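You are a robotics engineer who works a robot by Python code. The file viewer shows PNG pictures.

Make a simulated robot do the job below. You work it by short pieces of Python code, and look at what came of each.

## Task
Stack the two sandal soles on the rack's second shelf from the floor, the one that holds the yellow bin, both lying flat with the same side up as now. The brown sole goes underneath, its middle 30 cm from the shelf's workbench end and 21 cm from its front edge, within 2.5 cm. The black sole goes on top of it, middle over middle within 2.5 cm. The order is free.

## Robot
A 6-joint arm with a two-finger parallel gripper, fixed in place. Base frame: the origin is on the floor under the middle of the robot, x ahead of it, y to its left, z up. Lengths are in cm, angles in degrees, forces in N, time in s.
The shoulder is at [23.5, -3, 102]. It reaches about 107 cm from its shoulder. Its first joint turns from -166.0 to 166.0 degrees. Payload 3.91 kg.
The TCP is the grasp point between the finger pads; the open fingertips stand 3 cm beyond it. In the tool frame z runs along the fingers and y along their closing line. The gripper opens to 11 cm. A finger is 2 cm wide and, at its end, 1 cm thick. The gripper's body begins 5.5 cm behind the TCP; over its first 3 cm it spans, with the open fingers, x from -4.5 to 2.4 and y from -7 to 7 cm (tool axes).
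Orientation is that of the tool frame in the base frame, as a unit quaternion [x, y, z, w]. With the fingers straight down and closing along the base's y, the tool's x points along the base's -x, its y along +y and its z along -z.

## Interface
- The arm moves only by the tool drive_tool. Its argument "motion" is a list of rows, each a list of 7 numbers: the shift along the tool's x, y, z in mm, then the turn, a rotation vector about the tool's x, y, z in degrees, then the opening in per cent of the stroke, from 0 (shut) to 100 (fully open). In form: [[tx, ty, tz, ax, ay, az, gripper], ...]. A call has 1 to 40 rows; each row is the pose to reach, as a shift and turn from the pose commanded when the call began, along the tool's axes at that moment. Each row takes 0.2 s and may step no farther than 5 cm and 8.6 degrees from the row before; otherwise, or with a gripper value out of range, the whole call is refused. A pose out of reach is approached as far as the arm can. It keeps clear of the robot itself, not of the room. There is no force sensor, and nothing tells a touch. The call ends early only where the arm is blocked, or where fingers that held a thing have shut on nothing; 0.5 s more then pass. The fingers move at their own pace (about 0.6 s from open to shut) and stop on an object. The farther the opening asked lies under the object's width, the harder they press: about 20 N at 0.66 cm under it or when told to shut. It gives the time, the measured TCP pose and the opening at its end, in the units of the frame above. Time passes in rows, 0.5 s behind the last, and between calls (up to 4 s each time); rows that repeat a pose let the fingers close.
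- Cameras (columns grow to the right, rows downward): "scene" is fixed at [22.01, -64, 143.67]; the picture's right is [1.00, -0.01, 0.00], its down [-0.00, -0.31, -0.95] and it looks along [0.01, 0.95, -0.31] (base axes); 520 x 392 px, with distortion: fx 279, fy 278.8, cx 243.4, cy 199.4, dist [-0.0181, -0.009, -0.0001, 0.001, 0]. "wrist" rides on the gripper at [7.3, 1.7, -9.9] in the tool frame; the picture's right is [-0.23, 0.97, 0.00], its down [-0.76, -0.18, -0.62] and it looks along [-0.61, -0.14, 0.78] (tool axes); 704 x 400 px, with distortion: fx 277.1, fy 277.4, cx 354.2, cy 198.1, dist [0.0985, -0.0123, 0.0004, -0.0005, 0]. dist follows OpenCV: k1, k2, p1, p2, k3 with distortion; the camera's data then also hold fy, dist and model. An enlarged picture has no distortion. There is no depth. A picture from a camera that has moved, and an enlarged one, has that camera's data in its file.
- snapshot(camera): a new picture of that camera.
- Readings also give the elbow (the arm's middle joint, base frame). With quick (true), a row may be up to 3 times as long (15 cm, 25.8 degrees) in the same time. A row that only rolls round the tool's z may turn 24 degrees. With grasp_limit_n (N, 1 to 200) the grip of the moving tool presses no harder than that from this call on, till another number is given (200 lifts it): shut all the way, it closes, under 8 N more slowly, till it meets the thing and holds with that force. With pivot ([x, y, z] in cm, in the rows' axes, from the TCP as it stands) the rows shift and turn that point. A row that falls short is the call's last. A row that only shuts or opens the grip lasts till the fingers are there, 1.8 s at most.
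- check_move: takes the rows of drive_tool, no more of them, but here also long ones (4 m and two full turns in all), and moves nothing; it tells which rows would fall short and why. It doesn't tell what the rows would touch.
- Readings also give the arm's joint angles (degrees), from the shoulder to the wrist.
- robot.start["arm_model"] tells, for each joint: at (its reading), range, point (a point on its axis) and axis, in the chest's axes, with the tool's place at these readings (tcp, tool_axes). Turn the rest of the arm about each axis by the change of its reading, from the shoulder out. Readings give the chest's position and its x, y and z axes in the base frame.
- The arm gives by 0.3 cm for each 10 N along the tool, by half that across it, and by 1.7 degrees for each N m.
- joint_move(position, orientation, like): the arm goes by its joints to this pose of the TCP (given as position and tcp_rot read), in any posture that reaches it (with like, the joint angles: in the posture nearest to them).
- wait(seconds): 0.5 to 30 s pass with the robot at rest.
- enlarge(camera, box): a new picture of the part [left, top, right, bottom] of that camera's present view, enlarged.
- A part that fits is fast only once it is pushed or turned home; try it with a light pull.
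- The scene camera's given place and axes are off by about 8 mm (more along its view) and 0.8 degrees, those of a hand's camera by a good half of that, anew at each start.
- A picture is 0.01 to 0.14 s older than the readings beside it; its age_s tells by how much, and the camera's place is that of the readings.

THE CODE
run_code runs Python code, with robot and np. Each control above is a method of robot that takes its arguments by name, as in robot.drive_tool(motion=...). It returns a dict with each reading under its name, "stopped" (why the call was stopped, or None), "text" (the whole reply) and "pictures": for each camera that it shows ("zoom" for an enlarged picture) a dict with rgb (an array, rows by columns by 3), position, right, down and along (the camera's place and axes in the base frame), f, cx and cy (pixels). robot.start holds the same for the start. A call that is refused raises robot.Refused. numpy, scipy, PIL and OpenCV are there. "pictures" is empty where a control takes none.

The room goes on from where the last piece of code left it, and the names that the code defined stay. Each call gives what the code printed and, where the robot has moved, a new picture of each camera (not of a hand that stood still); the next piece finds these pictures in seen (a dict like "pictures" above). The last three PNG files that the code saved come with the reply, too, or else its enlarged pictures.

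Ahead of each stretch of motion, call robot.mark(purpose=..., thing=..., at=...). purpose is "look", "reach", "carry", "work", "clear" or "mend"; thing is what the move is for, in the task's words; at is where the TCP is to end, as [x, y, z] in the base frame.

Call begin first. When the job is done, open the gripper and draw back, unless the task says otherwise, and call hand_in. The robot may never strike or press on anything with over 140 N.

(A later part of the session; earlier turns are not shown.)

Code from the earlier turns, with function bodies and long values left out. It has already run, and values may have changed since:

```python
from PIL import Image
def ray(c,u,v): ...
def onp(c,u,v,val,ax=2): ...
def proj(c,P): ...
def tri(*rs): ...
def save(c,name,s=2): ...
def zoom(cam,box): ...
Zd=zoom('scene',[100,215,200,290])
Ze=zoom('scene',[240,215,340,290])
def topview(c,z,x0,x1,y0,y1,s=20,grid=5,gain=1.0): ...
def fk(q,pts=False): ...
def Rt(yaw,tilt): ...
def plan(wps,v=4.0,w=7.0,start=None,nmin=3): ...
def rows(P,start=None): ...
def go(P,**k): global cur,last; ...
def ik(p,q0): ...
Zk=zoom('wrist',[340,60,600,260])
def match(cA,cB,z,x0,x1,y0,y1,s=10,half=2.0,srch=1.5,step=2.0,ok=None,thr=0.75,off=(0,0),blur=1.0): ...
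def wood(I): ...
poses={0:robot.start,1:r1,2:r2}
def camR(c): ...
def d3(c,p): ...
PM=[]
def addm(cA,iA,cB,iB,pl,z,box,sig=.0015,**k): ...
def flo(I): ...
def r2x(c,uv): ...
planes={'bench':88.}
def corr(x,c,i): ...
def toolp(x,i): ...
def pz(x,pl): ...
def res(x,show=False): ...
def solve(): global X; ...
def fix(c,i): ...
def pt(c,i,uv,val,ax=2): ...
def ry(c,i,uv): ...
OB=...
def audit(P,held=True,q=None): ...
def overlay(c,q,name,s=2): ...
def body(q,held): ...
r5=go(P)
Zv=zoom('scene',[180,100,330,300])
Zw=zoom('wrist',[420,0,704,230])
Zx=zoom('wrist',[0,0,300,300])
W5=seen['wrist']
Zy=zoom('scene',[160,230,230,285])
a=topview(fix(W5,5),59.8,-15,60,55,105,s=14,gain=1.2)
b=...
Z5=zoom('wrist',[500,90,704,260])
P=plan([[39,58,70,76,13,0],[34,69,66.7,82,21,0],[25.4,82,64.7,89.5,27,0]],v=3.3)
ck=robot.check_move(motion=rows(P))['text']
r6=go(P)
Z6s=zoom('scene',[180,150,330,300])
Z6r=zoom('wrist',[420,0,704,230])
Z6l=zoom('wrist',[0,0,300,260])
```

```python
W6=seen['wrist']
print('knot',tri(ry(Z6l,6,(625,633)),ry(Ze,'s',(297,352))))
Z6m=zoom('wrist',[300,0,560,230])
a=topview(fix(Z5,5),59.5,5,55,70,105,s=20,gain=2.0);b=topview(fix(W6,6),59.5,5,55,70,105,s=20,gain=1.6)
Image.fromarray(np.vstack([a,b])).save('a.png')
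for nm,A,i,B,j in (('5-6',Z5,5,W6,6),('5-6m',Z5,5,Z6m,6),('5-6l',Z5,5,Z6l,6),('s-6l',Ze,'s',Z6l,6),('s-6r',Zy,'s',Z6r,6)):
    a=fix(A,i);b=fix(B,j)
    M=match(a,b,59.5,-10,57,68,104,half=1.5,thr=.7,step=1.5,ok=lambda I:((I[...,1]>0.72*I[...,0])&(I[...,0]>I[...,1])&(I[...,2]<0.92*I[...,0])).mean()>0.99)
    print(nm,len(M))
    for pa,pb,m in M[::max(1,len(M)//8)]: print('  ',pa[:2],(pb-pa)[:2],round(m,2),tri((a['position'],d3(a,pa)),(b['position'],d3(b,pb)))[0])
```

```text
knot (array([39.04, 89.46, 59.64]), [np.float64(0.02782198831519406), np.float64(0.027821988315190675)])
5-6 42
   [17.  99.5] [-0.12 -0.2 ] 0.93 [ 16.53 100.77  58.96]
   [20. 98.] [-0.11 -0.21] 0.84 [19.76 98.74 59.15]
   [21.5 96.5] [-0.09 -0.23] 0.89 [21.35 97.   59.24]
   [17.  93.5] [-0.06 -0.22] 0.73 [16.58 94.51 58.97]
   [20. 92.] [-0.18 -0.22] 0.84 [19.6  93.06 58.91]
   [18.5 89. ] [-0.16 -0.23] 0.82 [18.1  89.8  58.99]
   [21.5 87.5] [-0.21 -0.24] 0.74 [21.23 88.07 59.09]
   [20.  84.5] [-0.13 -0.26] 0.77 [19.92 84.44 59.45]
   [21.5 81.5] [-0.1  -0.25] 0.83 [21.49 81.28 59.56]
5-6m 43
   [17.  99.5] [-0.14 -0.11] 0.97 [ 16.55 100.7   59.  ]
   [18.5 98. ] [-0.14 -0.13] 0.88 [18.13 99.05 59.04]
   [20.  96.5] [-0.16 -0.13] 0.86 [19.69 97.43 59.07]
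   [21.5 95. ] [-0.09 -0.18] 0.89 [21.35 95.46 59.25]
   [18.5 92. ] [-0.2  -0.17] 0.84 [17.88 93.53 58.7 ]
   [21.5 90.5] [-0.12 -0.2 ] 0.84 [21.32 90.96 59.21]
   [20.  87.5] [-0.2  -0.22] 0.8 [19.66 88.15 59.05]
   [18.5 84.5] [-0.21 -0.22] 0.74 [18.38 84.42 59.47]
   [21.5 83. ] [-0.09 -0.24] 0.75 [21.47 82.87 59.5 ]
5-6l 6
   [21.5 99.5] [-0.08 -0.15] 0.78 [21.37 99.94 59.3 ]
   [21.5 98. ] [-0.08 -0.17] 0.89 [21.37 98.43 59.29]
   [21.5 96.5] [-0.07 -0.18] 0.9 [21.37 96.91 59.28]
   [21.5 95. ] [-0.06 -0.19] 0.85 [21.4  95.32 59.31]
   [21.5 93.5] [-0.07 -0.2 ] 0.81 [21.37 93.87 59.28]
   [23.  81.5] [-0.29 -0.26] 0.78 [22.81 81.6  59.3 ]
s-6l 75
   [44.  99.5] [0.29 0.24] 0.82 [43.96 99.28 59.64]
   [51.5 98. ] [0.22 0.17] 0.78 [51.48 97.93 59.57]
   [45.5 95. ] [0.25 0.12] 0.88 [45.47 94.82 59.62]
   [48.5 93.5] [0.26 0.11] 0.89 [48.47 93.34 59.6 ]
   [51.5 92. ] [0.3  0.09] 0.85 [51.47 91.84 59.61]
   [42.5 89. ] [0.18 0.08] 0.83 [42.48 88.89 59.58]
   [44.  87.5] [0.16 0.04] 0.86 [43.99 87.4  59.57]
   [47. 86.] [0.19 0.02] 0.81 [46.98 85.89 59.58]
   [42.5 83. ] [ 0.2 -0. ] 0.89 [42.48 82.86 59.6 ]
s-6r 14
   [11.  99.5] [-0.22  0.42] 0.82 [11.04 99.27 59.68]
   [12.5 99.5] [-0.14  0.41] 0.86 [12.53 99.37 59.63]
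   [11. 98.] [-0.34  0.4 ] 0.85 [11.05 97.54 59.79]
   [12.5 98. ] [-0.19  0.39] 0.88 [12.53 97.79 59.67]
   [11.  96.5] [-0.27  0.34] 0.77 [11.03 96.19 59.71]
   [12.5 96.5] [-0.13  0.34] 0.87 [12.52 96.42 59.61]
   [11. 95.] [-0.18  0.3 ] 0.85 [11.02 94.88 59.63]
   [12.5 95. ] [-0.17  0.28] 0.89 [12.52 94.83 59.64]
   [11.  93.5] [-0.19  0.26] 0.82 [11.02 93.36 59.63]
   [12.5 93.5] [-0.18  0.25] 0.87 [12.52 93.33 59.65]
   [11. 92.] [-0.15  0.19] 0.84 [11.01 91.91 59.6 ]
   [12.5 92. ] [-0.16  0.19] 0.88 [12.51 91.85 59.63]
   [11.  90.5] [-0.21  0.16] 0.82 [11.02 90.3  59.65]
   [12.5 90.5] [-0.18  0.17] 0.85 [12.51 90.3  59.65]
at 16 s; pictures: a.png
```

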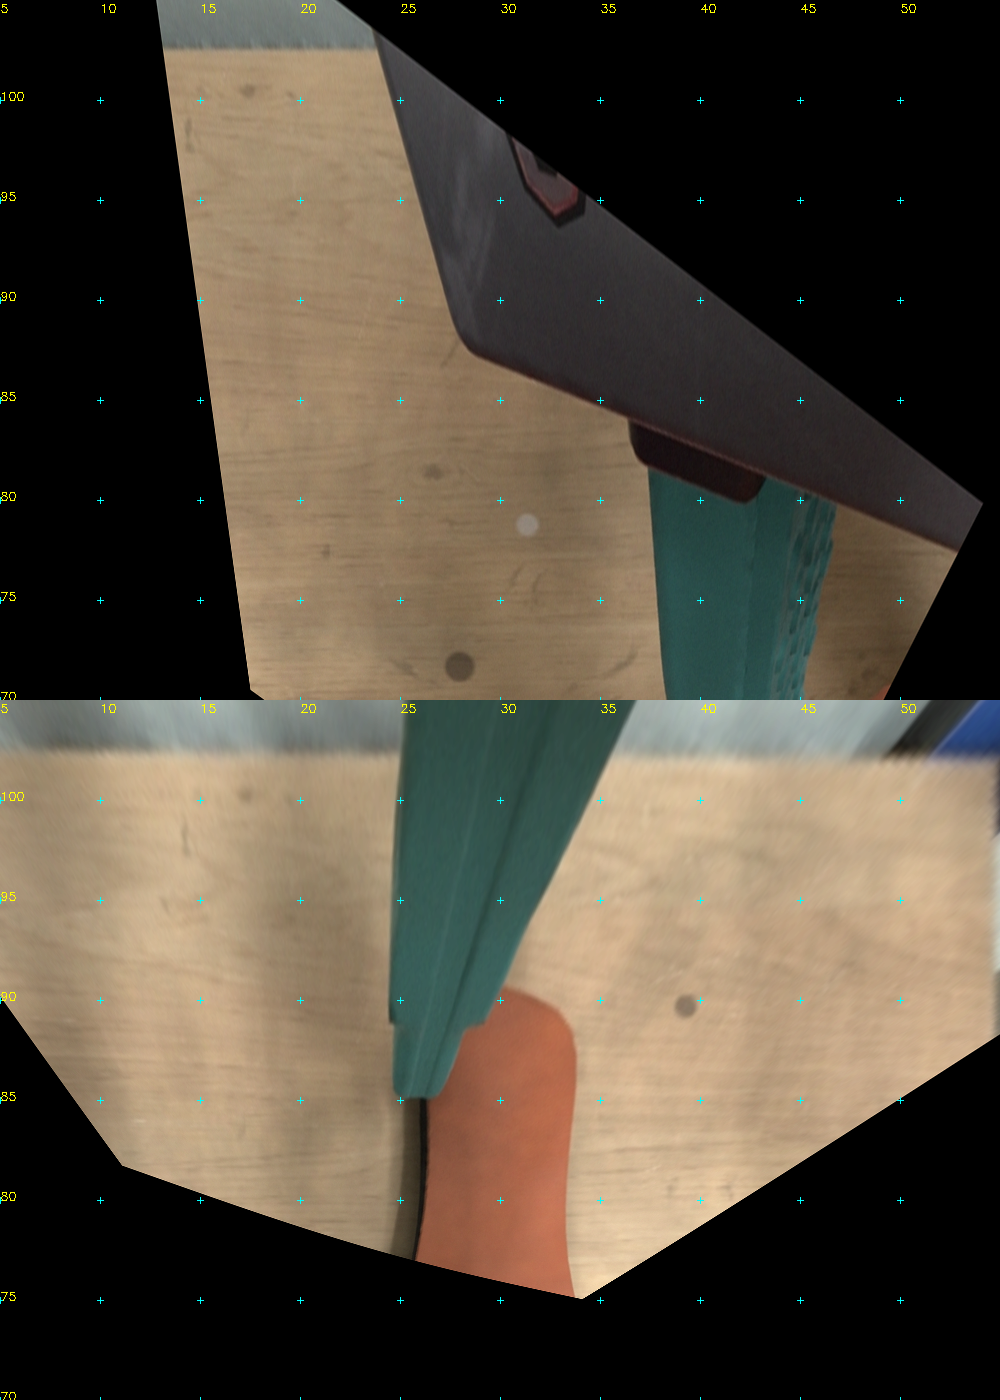

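```python
poses.update({5:r5,6:r6});planes['shelf']=59.5
def wd(I):
    I=I.astype(float);return ((I[...,1]>0.72*I[...,0])&(I[...,0]>I[...,1])&(I[...,2]<0.92*I[...,0])).mean()>0.99
def addf(A,i,B,j,pl,z,box,sig=.0015,**k):
    a=fix(A,i);b=fix(B,j);M=match(a,b,z,*box,**k)
    if M: PM.append((A,i,np.array([corr(X,A,i)[1].T@d3(a,m[0]) for m in M]),B,j,np.array([corr(X,B,j)[1].T@d3(b,m[1]) for m in M]),pl,sig))
X=np.r_[X,np.zeros(12)]
for A,i,B,j in ((Z5,5,Z6m,6),(Z5,5,Z6l,6),(Ze,'s',Z6l,6),(Zy,'s',Z6r,6),(Ze,'s',Zx,5)):
    addf(A,i,B,j,'shelf',59.5,(-10,57,60,104),half=1.5,thr=.8,step=1.5,ok=wd)
solve()
def brownmask(I):
    I=I.astype(float);return (I[...,1]<0.68*I[...,0])&(I[...,0]>35)&(I[...,2]>0.25*I[...,0])
m=brownmask(topview(fix(Zk,1),89.25,80,110,48,54,20,0))
prof_x=np.arange(80,110,.05)-94.95;prof_w=m.sum(0)/20
print(np.c_[prof_x,prof_w][50:560:20].T)
zs=pz(X,'shelf')
T=topview(fix(Z6l,6),zs+1.4,20,38,72,92,20,0);m=brownmask(T)
pts=[]
for y in np.arange(77,87.5,.5):
    r=np.where(m[int((92-y)*20)])[0];print(y,20+r.min()/20,20+r.max()/20,(r.max()-r.min())/20,end=' | ')
    pts.append((20+r.max()/20,y))
    if y<83: pts.append((20+r.min()/20,y))
Image.fromarray(topview(fix(Z6l,6),zs+1.4,20,38,72,92,40,1,gain=2.2)).save('a.png')
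print('\nfront',pt(Zw,5,(950,233),zs),pt(Ze,'s',(430,636),zs),'end',pt(Zx,5,(1057,661),zs),pt(Ze,'s',(608,480),zs))
```

```text
1 2 bench 22 [0.11 0.12]
1 2 bench 25 [0.1  0.16]
1 2 bench 69 [0.15 0.12]
0 1 bench 21 [0.09 0.08]
0 1 bench 18 [0.09 0.13]
0 2 bench 11 [0.06 0.04]
1 s bench 41 [0.05 0.07]
0 s bench 10 [0.06 0.2 ]
2 s bench 9 [0.09 0.03]
0 1 floor 35 [0.09 0.12]
s 0 floor 2 [1.06 0.35]
5 6 shelf 24 [0.11 0.04]
5 6 shelf 4 [0.17 0.13]
s 6 shelf 65 [0.04 0.02]
s 6 shelf 13 [0.03 0.05]
s 5 shelf 1 [0.1  0.05]
tip 2 2 1.2; tip 2 2 2.0; tip 2 2 0.7; tip 2 2 1.0; tip 1 1 1.7; tip 1 1 2.2; tip s 0 0.1; tip s 0 0.3; tip s 1 1.6; tip s 1 1.4; tip s 2 1.4; tip s 2 0.7; tip s 0 0.9; tip s 1 0.7; tip s 2 1.6; 
 [ 0.27 -0.27  0.02 -0.01  0.07  0.55 -0.61  0.41  0.02  0.09  0.96 -0.05
 -0.01 -0.03 -0.15  0.15  0.    0.    0.   -0.  ] 
 [ 0.12  0.12  0.1   0.04  0.05  0.07  0.09  0.08  0.11  0.28  0.28  0.22
  0.05  0.02  0.09  0.11 10.   10.   10.   10.  ] 
 [[-0.03  0.04 -0.06  0.02 -0.   -0.  ]
 [ 0.06 -0.05 -0.09  0.05 -0.02 -0.04]
 [-0.06  0.02  0.07 -0.07  0.01  0.04]
 [-0.04  0.04  0.1  -0.03 -0.02 -0.01]
 [-0.01 -0.02 -0.01  0.03  0.01  0.  ]] {'bench': np.float64(87.84764026781272), 'shelf': np.float64(59.64536284929298)}
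[[-12.45 -11.45 -10.45  -9.45  -8.45  -7.45  -6.45  -5.45  -4.45  -3.45
   -2.45  -1.45  -0.45   0.55   1.55   2.55   3.55   4.55   5.55   6.55
    7.55   8.55   9.55  10.55  11.55  12.55]
 [  1.5    3.1    3.85   4.25   4.45   4.55   4.5    4.35   4.15   3.9
    3.65   3.4    3.15   3.     2.95   2.85   2.9    2.95   2.95   3.1
    3.15   3.25   3.15   2.9    2.2    0.  ]]
77.0 25.65 31.85 6.2 | 77.5 25.7 31.85 6.15 | 78.0 25.8 31.85 6.05 | 78.5 25.9 31.85 5.95 | 79.0 25.95 31.85 5.9 | 79.5 26.0 31.85 5.85 | 80.0 26.0 31.9 5.9 | 80.5 26.0 31.95 5.95 | 81.0 26.0 32.0 6.0 | 81.5 26.1 32.05 5.95 | 82.0 26.1 32.1 6.0 | 82.5 26.1 32.15 6.05 | 83.0 26.15 32.2 6.05 | 83.5 26.65 32.25 5.6 | 84.0 26.9 32.25 5.35 | 84.5 27.1 32.3 5.2 | 85.0 27.3 32.25 4.95 | 85.5 27.45 32.15 4.7 | 86.0 27.75 32.05 4.3 | 86.5 28.55 31.7 3.15 | 87.0 28.8 31.25 2.45 | 
front [27.69 60.63 59.65] [42.8  60.47 59.65] end [54.59 75.86 59.65] [54.58 74.83 59.65]
at 16 s; pictures: a.png
```

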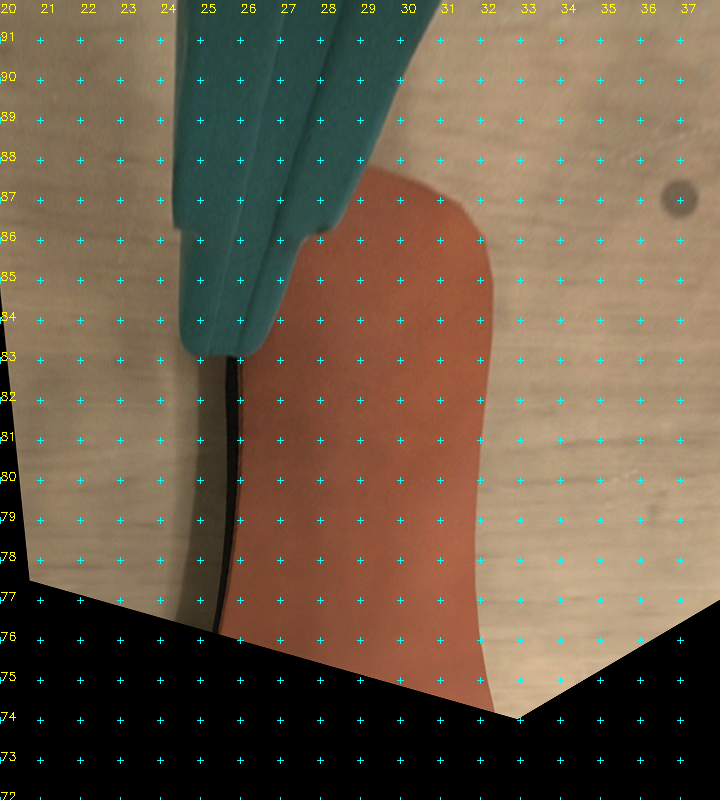

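```python
cur=np.array([25.38,81.99,64.61,89.65,27.15,0.])
OB['shelf']=([-45,60.5,55],[55,102,59.65])
P=plan([[26.1,80.7,65.1,89,27,84],[28.75,76.0,65.0,86.8,27,84]],v=2.2)
P[:,5]=84
audit(P,held=False)
robot.mark(purpose='mend',thing='brown sole',at=[28.75,76.6,62.95])
r7=go(P)
W7=robot.snapshot(camera='wrist')['pictures']['wrist']
Image.fromarray(topview(fix(W7,7),zs+1.4,20,38,68,92,40,1,gain=1.3)).save('a.png')
```

```text
[26. 81. 65. 89. 27. 84.] [-88.  72.  64.   1.  17.  -2.]  upper/fore 2.4 shelf/tip 2.1 mast/upper 3.7
[26. 80. 65. 89. 27. 84.] [-88.  71.  67.   1.  15.  -2.]  upper/fore 2.3 shelf/tip 2.3 mast/upper 3.8
[27. 79. 65. 88. 27. 84.] [-87.  69.  71.   1.  13.  -2.]  upper/fore 2.5 shelf/tip 2.3 mast/upper 4.1
[28. 77. 65. 87. 27. 84.] [-87.  68.  74.   2.  11.  -2.]  upper/fore 2.8 shelf/tip 2.3 mast/upper 4.2
[28. 76. 65. 87. 27. 84.] [-86.  67.  76.   2.  10.  -2.]  upper/fore 3.1 shelf/tip 2.2 mast/upper 4.4
[29. 76. 65. 87. 27. 84.] [-86.  66.  77.   2.   9.  -2.]  upper/fore 3.2 shelf/tip 2.2 mast/upper 4.5
time_s: 18.0
position: [28.58, 76.0, 64.93]
tcp_rot: [-0.669, 0.706, 0.161, 0.168]
width: 9.23
joint angles: [-86.1, 66.3, 0.0, 77.3, 3.3, 9.4, -4.0]
elbow: [26.34, 37.86, 115.69]
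joints allow a turn about the tool's z of: [180.0, -170.0]
chest position: [23.57, 0.05, 102.01]
chest axes: [[1.0, 0.0, -0.0001], [0.0, 1.0, -0.0002], [0.0001, 0.0002, 1.0]]
cmd [28.75 76.   65.   86.8  27.   84.  ] rot err [-0.08  0.15  0.15]
at 18 s; pictures: scene, wrist, a.png
```

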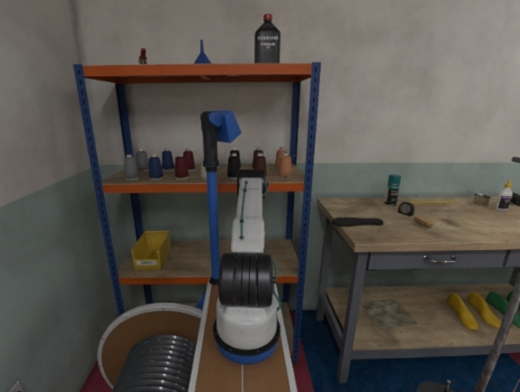

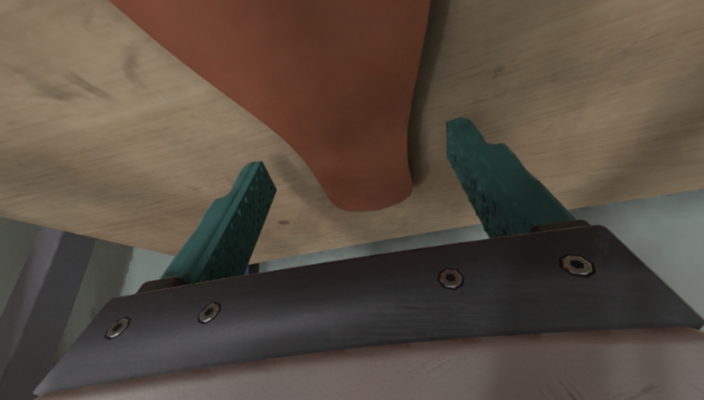

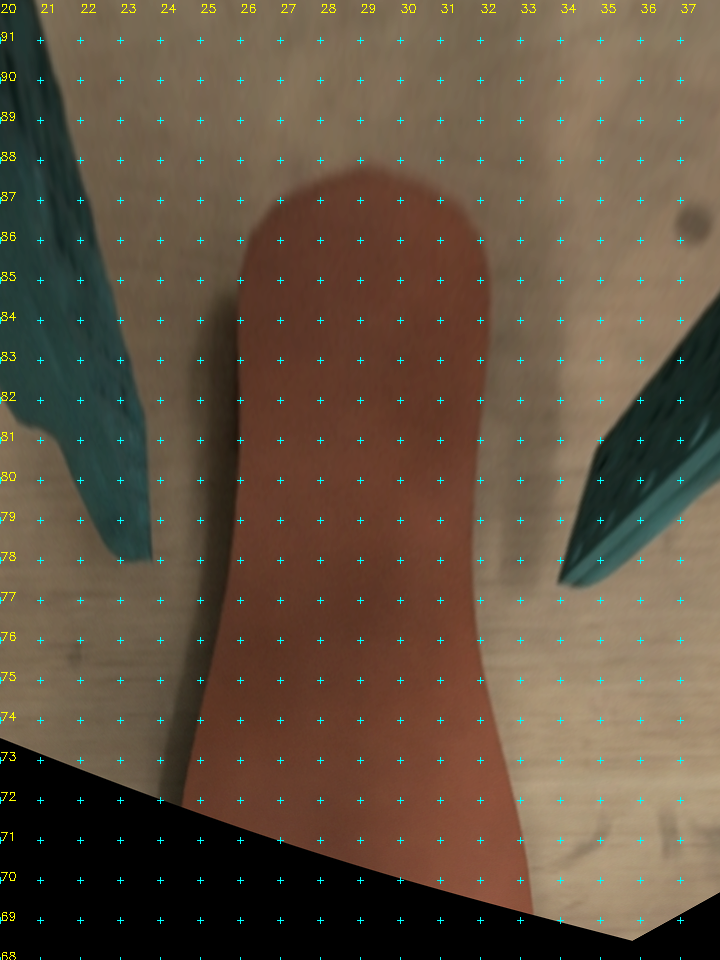

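```python
P=plan([[28.87,77.0,63.0,87,25,78]],v=2.0)
g=P[-1].copy();g[5]=0
robot.mark(purpose='mend',thing='brown sole',at=[28.8,77.0,62.95])
r8=go(np.vstack([P,g]))
assert 5.5<r8['width']<7 and not r8['stopped']
GT=25;GOFF=(-14.1,10.8,-3.3)
P=plan([[28.3,77.9,63.8,87.4,25,0],[25.2,82.7,63.7,89.6,25,0],[24.75,83.4,63.0,90,25,0]],v=2.2)
audit(P)
robot.mark(purpose='carry',thing='brown sole',at=[24.65,83.4,62.95])
r9=go(P)
W9=robot.snapshot(camera='wrist')['pictures']['wrist']
Image.fromarray(np.hstack([topview(fix(W9,9),zs+1.4,15,35,72,104,25,1,gain=1.3),topview(fix(W9,9),zs,30,58,72,104,25,2,gain=1.3)])).save('a.png')
```

```text
time_s: 20.1
position: [28.78, 76.98, 63.01]
tcp_rot: [-0.672, 0.709, 0.15, 0.156]
width: 6.53
joint angles: [-86.1, 69.7, 0.0, 72.4, 2.2, 12.9, -2.8]
elbow: [26.23, 38.88, 112.94]
joints allow a turn about the tool's z of: [170.0, -170.0]
chest position: [23.57, 0.05, 102.01]
chest axes: [[1.0, 0.0, -0.0001], [0.0, 1.0, -0.0002], [0.0001, 0.0002, 1.0]]
cmd [28.87 77.   63.   87.   25.    0.  ] rot err [-0.01  0.17 -0.03]
[29. 78. 64. 87. 25.  0.] [-86.  70.  71.   2.  14.  -2.]  upper/fore 3.2 shelf/sole 0.6 mast/upper 4.4
[28. 79. 64. 88. 25.  0.] [-87.  71.  68.   1.  16.  -2.]  upper/fore 2.9 shelf/sole 0.8 mast/upper 4.2
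[27. 81. 64. 89. 25.  0.] [-88.  73.  63.   1.  19.  -2.]  upper/fore 2.8 shelf/sole 0.8 mast/upper 3.8
[26. 82. 64. 89. 25.  0.] [-89.  75.  59.   1.  21.  -1.]  upper/fore 2.9 shelf/sole 0.8 mast/upper 3.6
[25. 83. 63. 90. 25.  0.] [-89.  77.  56.   1.  23.  -2.]  upper/fore 3.2 shelf/sole 0.5 mast/upper 3.4
[25. 83. 63. 90. 25.  0.] [-89.  78.  54.   1.  23.  -2.]  upper/fore 3.5 shelf/sole 0.0 mast/upper 3.4
time_s: 21.8
position: [24.67, 83.43, 63.02]
tcp_rot: [-0.689, 0.692, 0.155, 0.153]
width: 6.53
joint angles: [-89.2, 77.5, 0.0, 54.5, 1.0, 22.9, -1.4]
elbow: [24.01, 39.74, 107.02]
joints allow a turn about the tool's z of: [170.0, -170.0]
chest position: [23.57, 0.05, 102.01]
chest axes: [[1.0, -0.0001, -0.0001], [0.0001, 1.0, -0.0002], [0.0001, 0.0002, 1.0]]
cmd [24.75 83.4  63.   90.   25.    0.  ] rot err [ 0.15  0.21 -0.2 ]
at 22 s; pictures: scene, wrist, a.png
```

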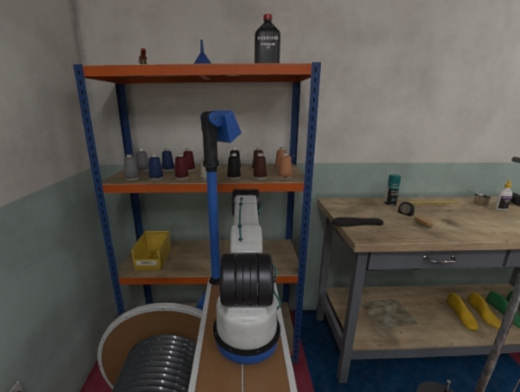

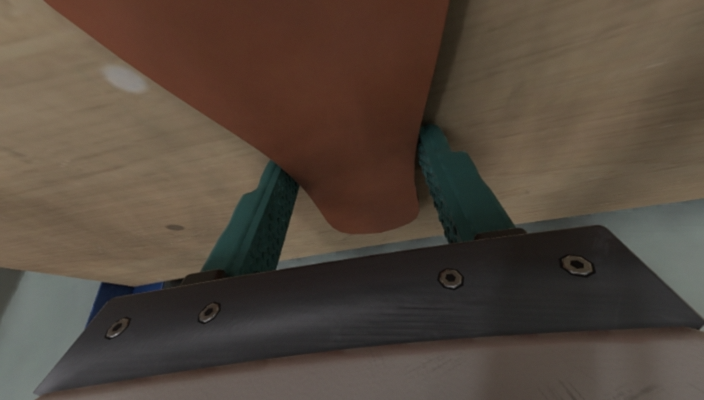

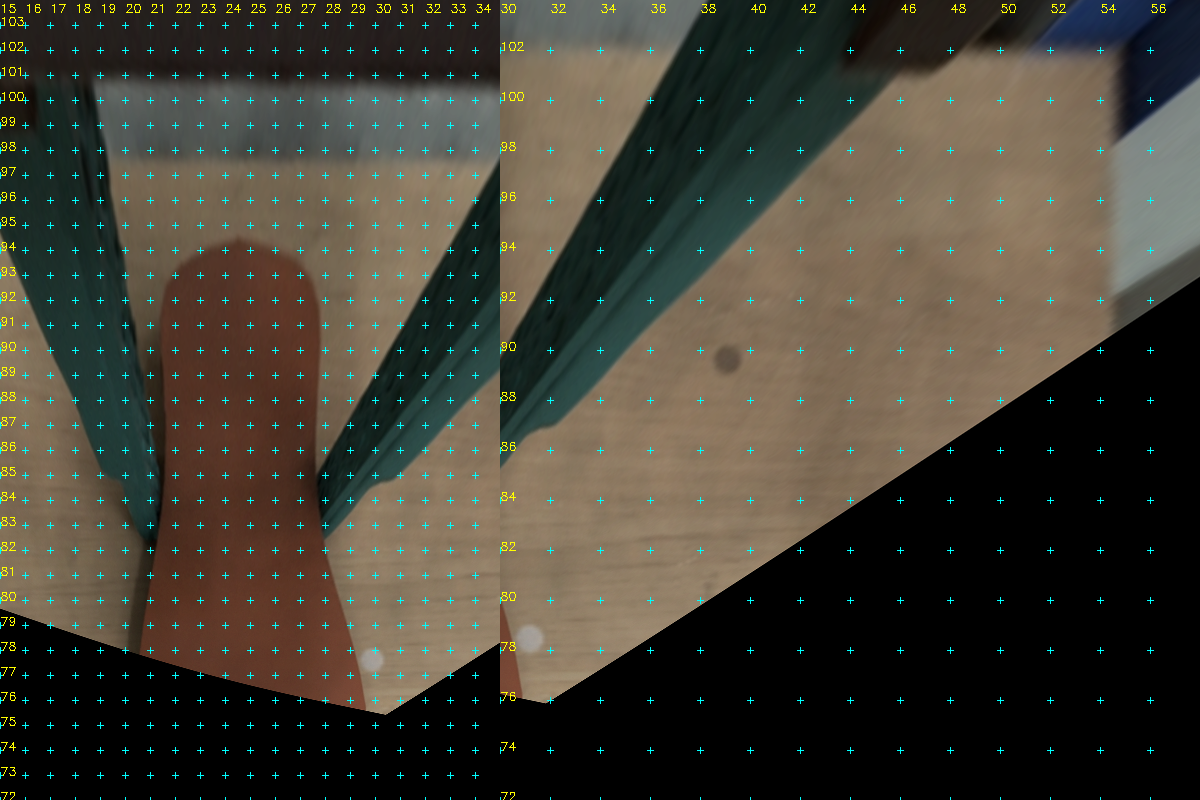

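```python
OB['brown']=([20,69.4,59.65],[29.3,94.4,61.05]);OB['upper']=([-45,60.3,105.4],[55,102,125])
o=cur.copy();o[5]=84
PB=plan([[24.9,82.4,65.1,90,27,84],[34,69,67,82,21,84],[39.5,58,70.5,76,13,84],[44.5,48,77.5,67,9,84],[52,43.5,89,54,10,84],[65,47,98,28,16,84],[76,57,98,7,24,84],[79.5,62.9,95.2,0,28,84]],v=4.3,start=o)
PB=np.vstack([o,PB]);print(len(PB))
audit(PB,held=False)
print(robot.check_move(motion=rows(PB))['text'])
```

```text
27
[25. 83. 63. 90. 25. 84.] [-89.  78.  54.   1.  23.  -2.]  upper/fore 3.7 shelf/tip 0.2 mast/upper 3.4 brown/tip 0.2
[25. 83. 65. 90. 27. 84.] [-89.  75.  59.   1.  20.  -2.]  upper/fore 2.7 shelf/tip 1.8 mast/upper 3.4 brown/tip 0.4
[26. 80. 66. 89. 27. 84.] [-88.  70.  68.   2.  16.  -3.]  upper/fore 2.1 shelf/tip 3.0 mast/upper 3.8 brown/tip 1.6
[28. 77. 66. 87. 25. 84.] [-86.  66.  75.   1.  14.  -2.]  upper/fore 2.4 shelf/tip 3.4 mast/upper 4.4 brown/tip 2.0
[31. 73. 66. 85. 23. 84.] [-84.  63.  81.   1.  12.  -1.]  upper/fore 3.1 shelf/tip 3.6 mast/upper 5.0 head/elbow 8.8 brown/tip 2.2
[33. 70. 67. 83. 22. 84.] [-82.  60.  87.   1.  11.  -1.]  upper/fore 4.1 shelf/tip 4.0 mast/upper 5.8 head/elbow 6.7 brown/tip 2.6
[35. 67. 68. 81. 19. 84.] [-80.  57.  92.   1.  11.  -1.]  post/hand 8.9 upper/fore 5.1 shelf/tip 4.7 mast/upper 6.5 head/elbow 4.3 brown/tip 4.1
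[37. 63. 69. 79. 16. 84.] [-78.  54.  97.   1.  12.  -1.]  post/hand 6.5 upper/fore 6.2 shelf/tip 5.8 mast/upper 7.1 head/elbow 2.4 brown/tip 7.7
[39. 59. 70. 77. 14. 84.] [-76.  51. 102.   1.  14.  -1.]  post/hand 4.7 upper/fore 7.5 shelf/tip 7.1 mast/upper 7.9 head/elbow 2.1
[40. 56. 72. 75. 12. 84.] [-74.  47. 107.   1.  14.  -1.]  post/hand 4.1 upper/fore 9.0 mast/upper 8.5 head/elbow 2.4
[42. 52. 73. 72. 10. 84.] [-72.  43. 111.   0.  15.  -0.]  post/hand 6.6 head/elbow 2.7
[43. 49. 76. 69.  9. 84.] [-69.  39. 115.  -0.  17.   0.]  head/upper 2.9
[45. 47. 79. 66.  9. 84.] [-67.  34. 118.  -0.  19.   1.]  head/upper 2.6
[47. 45. 82. 62.  9. 84.] [-64.  30. 119.  -1.  21.   2.]  head/upper 2.9
[49. 44. 85. 59. 10. 84.] [-62.  26. 120.  -1.  25.   4.]  head/elbow 2.7
[52. 44. 89. 54. 10. 84.] [-59.  23. 118.  -2.  29.   6.]  head/elbow 3.2
[55. 44. 92. 49. 11. 84.] [-57.  22. 115.  -3.  32.  10.]  head/elbow 3.8
[58. 44. 94. 43. 12. 84.] [-55.  22. 111.  -4.  36.  16.]  bench/tip 8.9 post/hand 8.2 head/elbow 4.2
[61. 45. 97. 36. 14. 84.] [-54.  22. 106.  -7.  39.  22.]  bench/tip 7.8 post/hand 8.3 upper/hand 8.8 head/elbow 4.6
[64. 47. 98. 30. 16. 84.] [-53.  25. 101.  -9.  40.  29.]  bench/tip 7.4 head/elbow 5.1
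[67. 48. 98. 23. 18. 84.] [-52.  28.  95. -13.  42.  37.]  bench/tip 7.0 post/hand 8.7 upper/hand 8.9 head/upper 6.0
[71. 51. 98. 17. 20. 84.] [-52.  33.  88. -16.  44.  45.]  bench/tip 7.0 post/fore 8.9 head/upper 6.5
[74. 54. 98. 12. 22. 84.] [-53.  38.  79. -19.  47.  52.]  bench/tip 7.0 post/cam 7.0 upper/cam 7.2 head/upper 7.9
[76. 57. 98.  7. 24. 84.] [-53.  44.  69. -22.  52.  58.]  bench/tip 7.0 post/cam 7.1 upper/cam 7.2
[78. 60. 97.  3. 26. 84.] [-54.  50.  60. -25.  55.  63.]  bench/tip 5.9 post/fore 6.2 upper/fore 6.3
[79. 62. 96.  1. 27. 84.] [-55.  54.  54. -26.  57.  65.]  bench/tip 4.8 post/fore 5.5 upper/fore 5.6
[80. 63. 95.  0. 28. 84.] [-55.  57.  51. -27.  59.  66.]  bench/tip 4.2 post/fore 5.1 upper/fore 5.3
every row is in reach
at 22 s; pictures: scene, wrist
```

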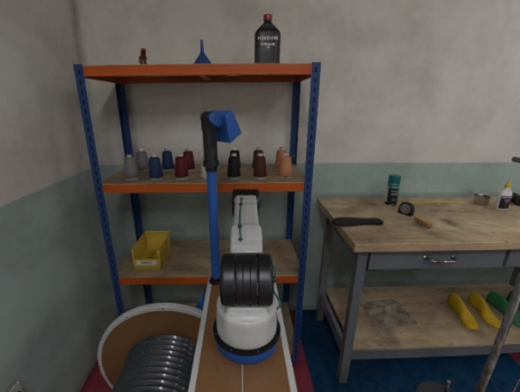

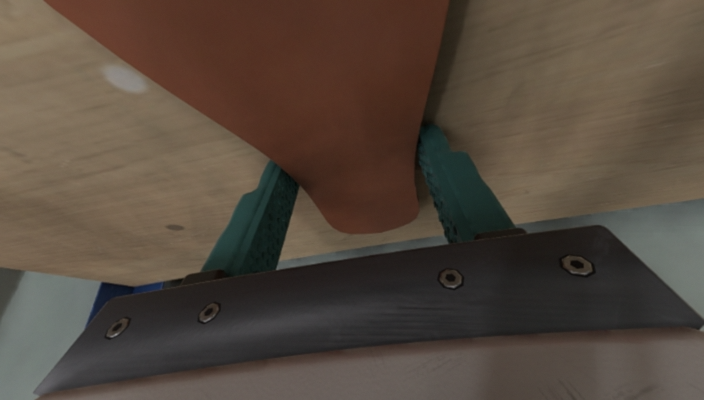

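```python
P=np.vstack([o,plan([[24.8,82.7,64.6,90,26.5,84],[25.5,80.8,65.4,89.3,27,84]],v=3,start=o)])
robot.mark(purpose='clear',thing='brown sole',at=[25.5,80.8,65.4])
r10=go(P);assert not r10['stopped']
W10=robot.snapshot(camera='wrist')['pictures']['wrist']
P=plan([[34,69,67,82,21,84],[39.5,58,70.5,76,13,84],[44.5,48,77.5,67,9,84],[52,43.5,89,54,10,84],[65,47,98,28,16,84],[76,57,98,7,24,84],[79.5,62.9,95.2,0,27,84]],v=4.2)
robot.mark(purpose='reach',thing='black sole',at=[81.4,62.9,91.15])
r11=go(P)
W11=robot.snapshot(camera='wrist')['pictures']['wrist']
Image.fromarray(topview(fix(W11,11),89.25,68,98,54,72,35,1,gain=1.5)).save('a.png')
Image.fromarray(topview(fix(W10,10),zs+1.4,15,35,72,100,25,1,gain=1.3)).save('b.png')
Z11=zoom('scene',[310,170,410,245]);save(Z11,'c.png')
```

```text
time_s: 23.7
position: [25.46, 80.72, 65.44]
tcp_rot: [-0.684, 0.691, 0.165, 0.166]
width: 9.22
joint angles: [-88.6, 70.8, 0.0, 66.1, 1.5, 16.0, -2.1]
elbow: [24.39, 38.91, 112.19]
joints allow a turn about the tool's z of: [170.0, -170.0]
chest position: [23.57, 0.05, 102.01]
chest axes: [[1.0, 0.0, -0.0001], [0.0, 1.0, -0.0002], [0.0001, 0.0002, 1.0]]
cmd [25.5 80.8 65.4 89.3 27.  84. ] rot err [0.07 0.05 0.13]
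time_s: 29.1
position: [79.45, 62.83, 95.19]
tcp_rot: [0.0, 0.973, -0.002, 0.232]
width: 9.22
joint angles: [-54.6, 57.2, 0.0, 49.5, -25.3, 59.8, 64.9]
elbow: [45.98, 28.41, 121.68]
joints allow a turn about the tool's z of: [100.0, -230.0]
chest position: [23.57, 0.05, 102.01]
chest axes: [[1.0, -0.0001, -0.0001], [0.0001, 1.0, -0.0002], [0.0001, 0.0002, 1.0]]
cmd [79.5 62.9 95.2  0.  27.  84. ] rot err [-0.22  0.18 -0.05]
at 29 s; pictures: scene, wrist, a.png, b.png, c.png
```

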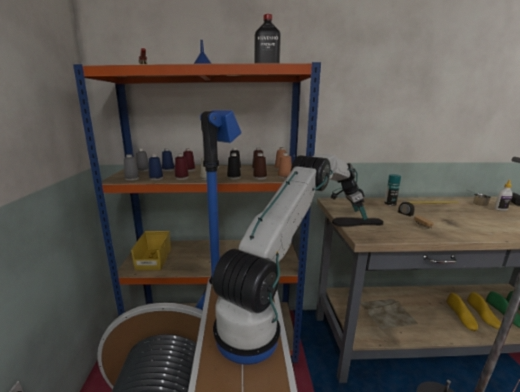

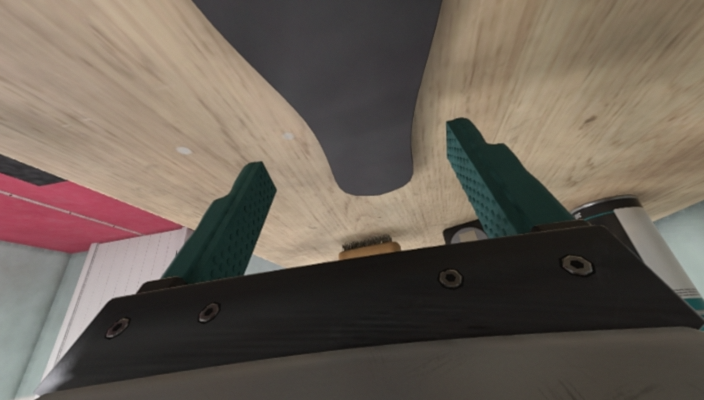

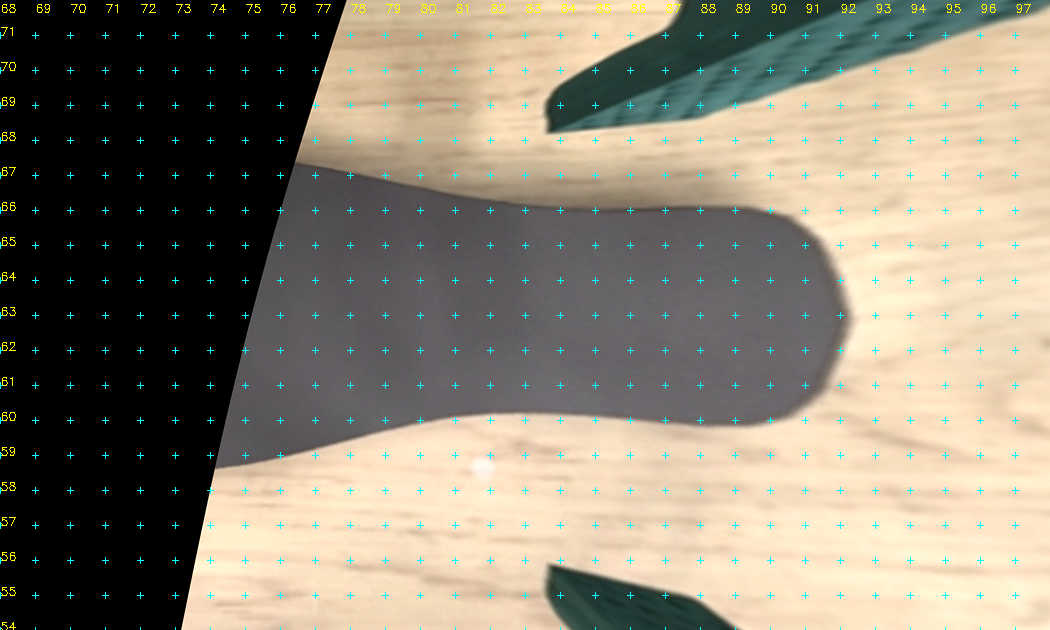

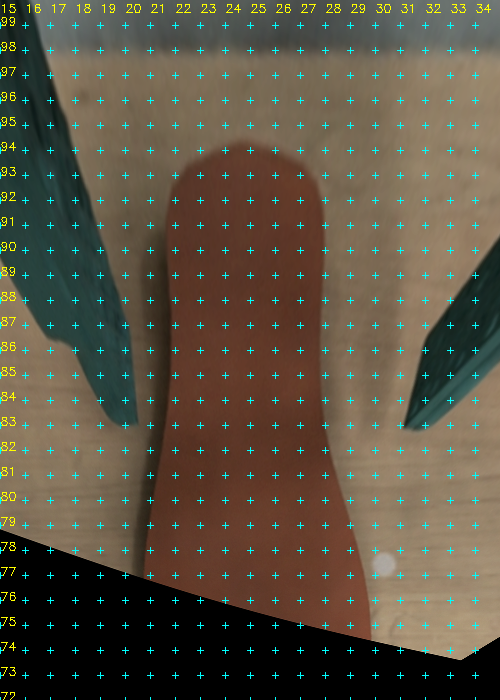

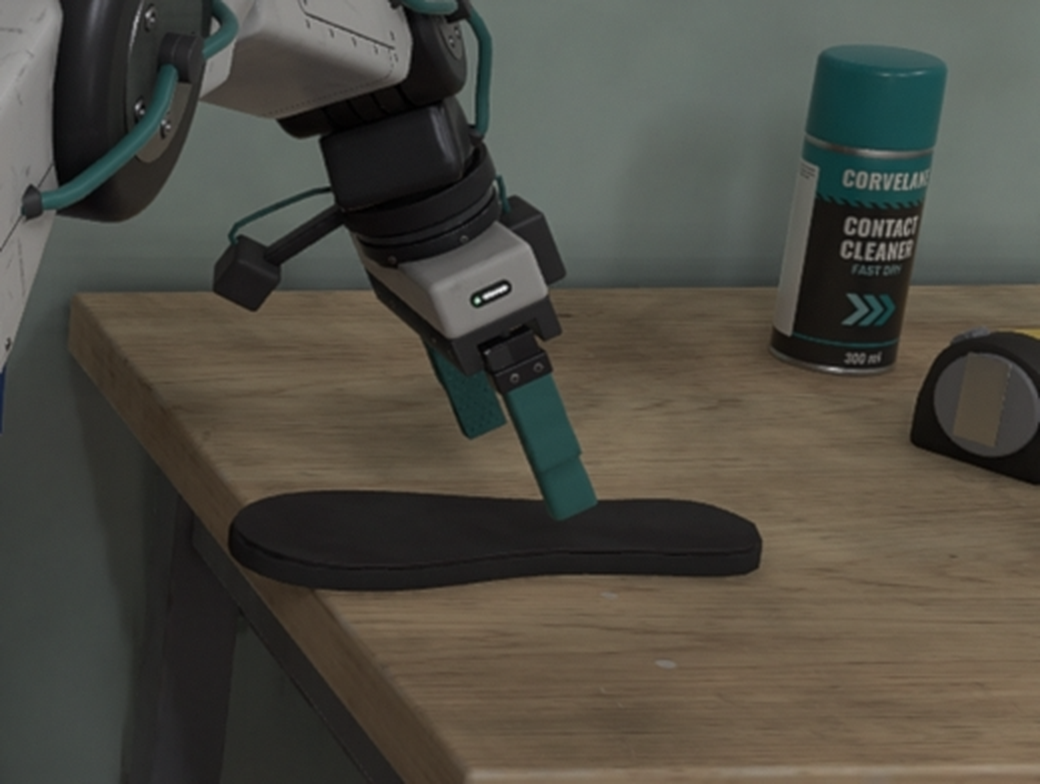

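```python
P=plan([[81.0,63.2,93.0,0,27,80],[81.65,63.25,91.1,0,27,78]],v=2.2)
g=P[-1].copy();g[5]=0
robot.mark(purpose='reach',thing='black sole',at=[81.6,63.2,91.1])
r12=go(np.vstack([P,g]))
assert 5.5<r12['width']<7 and not r12['stopped']
W12=robot.snapshot(camera='wrist')['pictures']['wrist']
GT=27;GOFF=(-14.2,10.7,-3.25)
P=plan([[81,62,94.8,1,26.5,0],[77.5,57,98,6,24,0]],v=3.3)
audit(P)
robot.mark(purpose='carry',thing='black sole',at=[24.7,83.5,64.35])
r13=go(P)
W13=robot.snapshot(camera='wrist')['pictures']['wrist']
Image.fromarray(np.vstack([W12['rgb'],W13['rgb']])).save('b.png')
Image.fromarray(topview(fix(W12,12),89.25,68,98,54,72,35,1,gain=1.5)).save('a.png')
Z13=zoom('scene',[310,170,410,245]);save(Z13,'c.png')
PC=plan([[64,44,98,29,16,0],[50,41.5,88.5,57,10,0],[43.5,47.5,77,68.5,9,0],[39,58,71.5,76,14,0],[34,69,67.3,82,22,0],[29,77.5,65.9,86.7,26,0],[25.2,82.8,65.3,89.7,27,0]],v=3.6)
print(len(PC));audit(PC);print(robot.check_move(motion=rows(PC))['text'])
```

```text
time_s: 31.5
position: [81.6, 63.15, 91.1]
tcp_rot: [0.001, 0.973, 0.0, 0.232]
width: 6.58
joint angles: [-53.5, 62.1, 0.0, 45.4, -25.2, 58.4, 64.2]
elbow: [47.31, 28.93, 118.39]
joints allow a turn about the tool's z of: [100.0, -230.0]
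chest position: [23.57, 0.04, 102.01]
chest axes: [[1.0, 0.0, -0.0001], [0.0, 1.0, -0.0001], [0.0001, 0.0001, 1.0]]
cmd [81.65 63.25 91.1   0.   27.    0.  ] rot err [ 0.03  0.18 -0.11]
[82. 63. 92.  0. 27.  0.] [-54.  61.  46. -25.  59.  64.]  bench/sole 1.1 post/fore 6.7 upper/fore 6.9
[81. 62. 94.  1. 27.  0.] [-53.  58.  48. -25.  59.  63.]  bench/sole 3.1 post/fore 6.9 upper/fore 7.1
[80. 61. 96.  2. 26.  0.] [-53.  54.  55. -24.  57.  61.]  bench/sole 5.0 post/fore 7.4 upper/fore 7.5
[79. 59. 97.  4. 25.  0.] [-53.  49.  61. -23.  55.  59.]  bench/sole 5.9 post/fore 7.8 upper/fore 8.0
[78. 58. 98.  5. 24.  0.] [-52.  46.  65. -22.  53.  58.]  bench/sole 6.3 post/fore 8.1 upper/fore 8.2
[78. 57. 98.  6. 24.  0.] [-52.  45.  68. -22.  52.  57.]  bench/sole 6.3 post/fore 8.2 upper/fore 8.4
time_s: 33.1
position: [77.58, 56.86, 97.93]
tcp_rot: [-0.051, 0.977, 0.01, 0.206]
width: 6.57
joint angles: [-52.2, 45.1, 0.0, 67.5, -21.5, 52.6, 57.1]
elbow: [44.12, 23.46, 129.36]
joints allow a turn about the tool's z of: [110.0, -230.0]
chest position: [23.58, 0.05, 102.01]
chest axes: [[1.0, 0.0, -0.0002], [0.0, 1.0, -0.0001], [0.0002, 0.0001, 1.0]]
cmd [77.5 57.  98.   6.  24.   0. ] rot err [-0.1   0.18 -0.04]
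29
[77. 56. 98.  7. 23.  0.] [-52.  43.  71. -21.  51.  56.]  bench/sole 6.2 post/cam 8.1 upper/cam 8.2
[75. 54. 98. 10. 22.  0.] [-52.  39.  78. -20.  48.  53.]  bench/sole 6.0 post/cam 8.1 upper/cam 8.3 head/upper 8.5
[73. 51. 98. 13. 21.  0.] [-51.  35.  85. -18.  45.  49.]  bench/sole 5.8 head/upper 7.1
[71. 48. 98. 17. 20.  0.] [-51.  30.  92. -16.  42.  44.]  bench/sole 5.5 head/upper 6.4
[68. 46. 98. 22. 18.  0.] [-50.  26.  98. -13.  40.  38.]  bench/sole 5.3 head/elbow 6.2
[65. 44. 98. 27. 16.  0.] [-51.  23. 104. -11.  39.  31.]  bench/sole 5.0 head/elbow 5.3
[62. 43. 98. 33. 15.  0.] [-52.  20. 108.  -8.  38.  24.]  bench/sole 4.3 head/elbow 5.0
[59. 43. 96. 40. 13.  0.] [-54.  19. 112.  -5.  36.  18.]  bench/sole 3.4 head/elbow 4.6
[56. 42. 94. 45. 12.  0.] [-55.  19. 116.  -4.  33.  13.]  bench/sole 5.6 head/elbow 4.2
[53. 42. 92. 51. 11.  0.] [-57.  19. 119.  -2.  31.   8.]  bench/sole 8.6 head/elbow 3.8
[51. 42. 89. 56. 10.  0.] [-59.  20. 122.  -1.  28.   4.]  head/elbow 3.3
[49. 42. 87. 59. 10.  0.] [-61.  23. 123.  -1.  24.   2.]  deck/sole 7.7 head/elbow 2.8
[47. 43. 84. 62.  9.  0.] [-63.  26. 123.  -0.  21.   1.]  post/sole 8.5 deck/sole 6.0 head/elbow 2.3
[46. 44. 81. 65.  9.  0.] [-65.  30. 122.  -0.  19.   0.]  post/sole 7.2 deck/sole 5.9 head/upper 2.6
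[44. 46. 78. 67.  9.  0.] [-67.  34. 120.  -0.  17.   0.]  post/sole 6.1 deck/sole 6.9 head/upper 2.4
[43. 48. 76. 70.  9.  0.] [-69.  38. 117.   0.  16.  -0.]  post/sole 5.1 deck/sole 8.4 head/upper 2.5
[42. 51. 74. 72. 10.  0.] [-72.  41. 114.   0.  15.  -0.]  post/sole 4.9 shelf/sole 8.6 head/elbow 2.3
[40. 54. 73. 74. 12.  0.] [-73.  44. 110.   0.  14.  -0.]  post/sole 5.4 shelf/sole 7.5 mast/upper 8.7 head/elbow 2.1
[39. 57. 72. 76. 14.  0.] [-75.  47. 106.   0.  13.  -0.]  post/hand 4.4 upper/fore 8.3 shelf/sole 6.5 mast/upper 8.1 head/elbow 1.7
[38. 60. 71. 77. 15.  0.] [-77.  50. 102.   0.  12.  -1.]  post/hand 5.5 upper/fore 7.1 shelf/sole 5.6 mast/upper 7.6 head/elbow 1.5 brown/sole 8.8
[37. 63. 69. 79. 18.  0.] [-79.  53.  98.   0.  11.  -1.]  post/hand 6.9 upper/fore 6.2 shelf/sole 4.7 mast/upper 7.0 head/elbow 1.8 brown/sole 7.0
[35. 66. 68. 80. 20.  0.] [-80.  56.  94.   0.  10.  -1.]  post/hand 8.7 upper/fore 5.3 shelf/sole 4.0 mast/upper 6.5 head/elbow 3.5 brown/tip 4.7
[34. 69. 67. 82. 22.  0.] [-82.  59.  89.   1.  10.  -1.]  upper/fore 4.4 shelf/sole 3.5 mast/upper 6.0 head/elbow 5.7 brown/tip 3.1
[32. 72. 67. 84. 24.  0.] [-83.  62.  84.   1.  10.  -1.]  upper/fore 3.6 shelf/sole 3.2 mast/upper 5.4 head/elbow 7.8 brown/sole 2.1
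[31. 75. 66. 85. 25.  0.] [-85.  65.  79.   1.  12.  -2.]  upper/fore 2.9 shelf/sole 3.0 mast/upper 4.9 brown/sole 1.6
[29. 78. 66. 87. 26.  0.] [-86.  68.  72.   1.  14.  -2.]  upper/fore 2.4 shelf/sole 2.8 mast/upper 4.4 brown/sole 1.4
[27. 80. 66. 88. 27.  0.] [-88.  70.  67.   1.  16.  -2.]  upper/fore 2.3 shelf/sole 2.6 mast/upper 4.0 brown/sole 1.2
[26. 82. 65. 89. 27.  0.] [-88.  73.  62.   1.  18.  -2.]  upper/fore 2.3 shelf/sole 2.5 mast/upper 3.7 brown/sole 1.1
[25. 83. 65. 90. 27.  0.] [-89.  74.  60.   1.  20.  -2.]  upper/fore 2.4 shelf/sole 2.4 mast/upper 3.5 brown/sole 1.0
every row is in reach
at 33 s; pictures: scene, wrist, b.png, a.png, c.png
```

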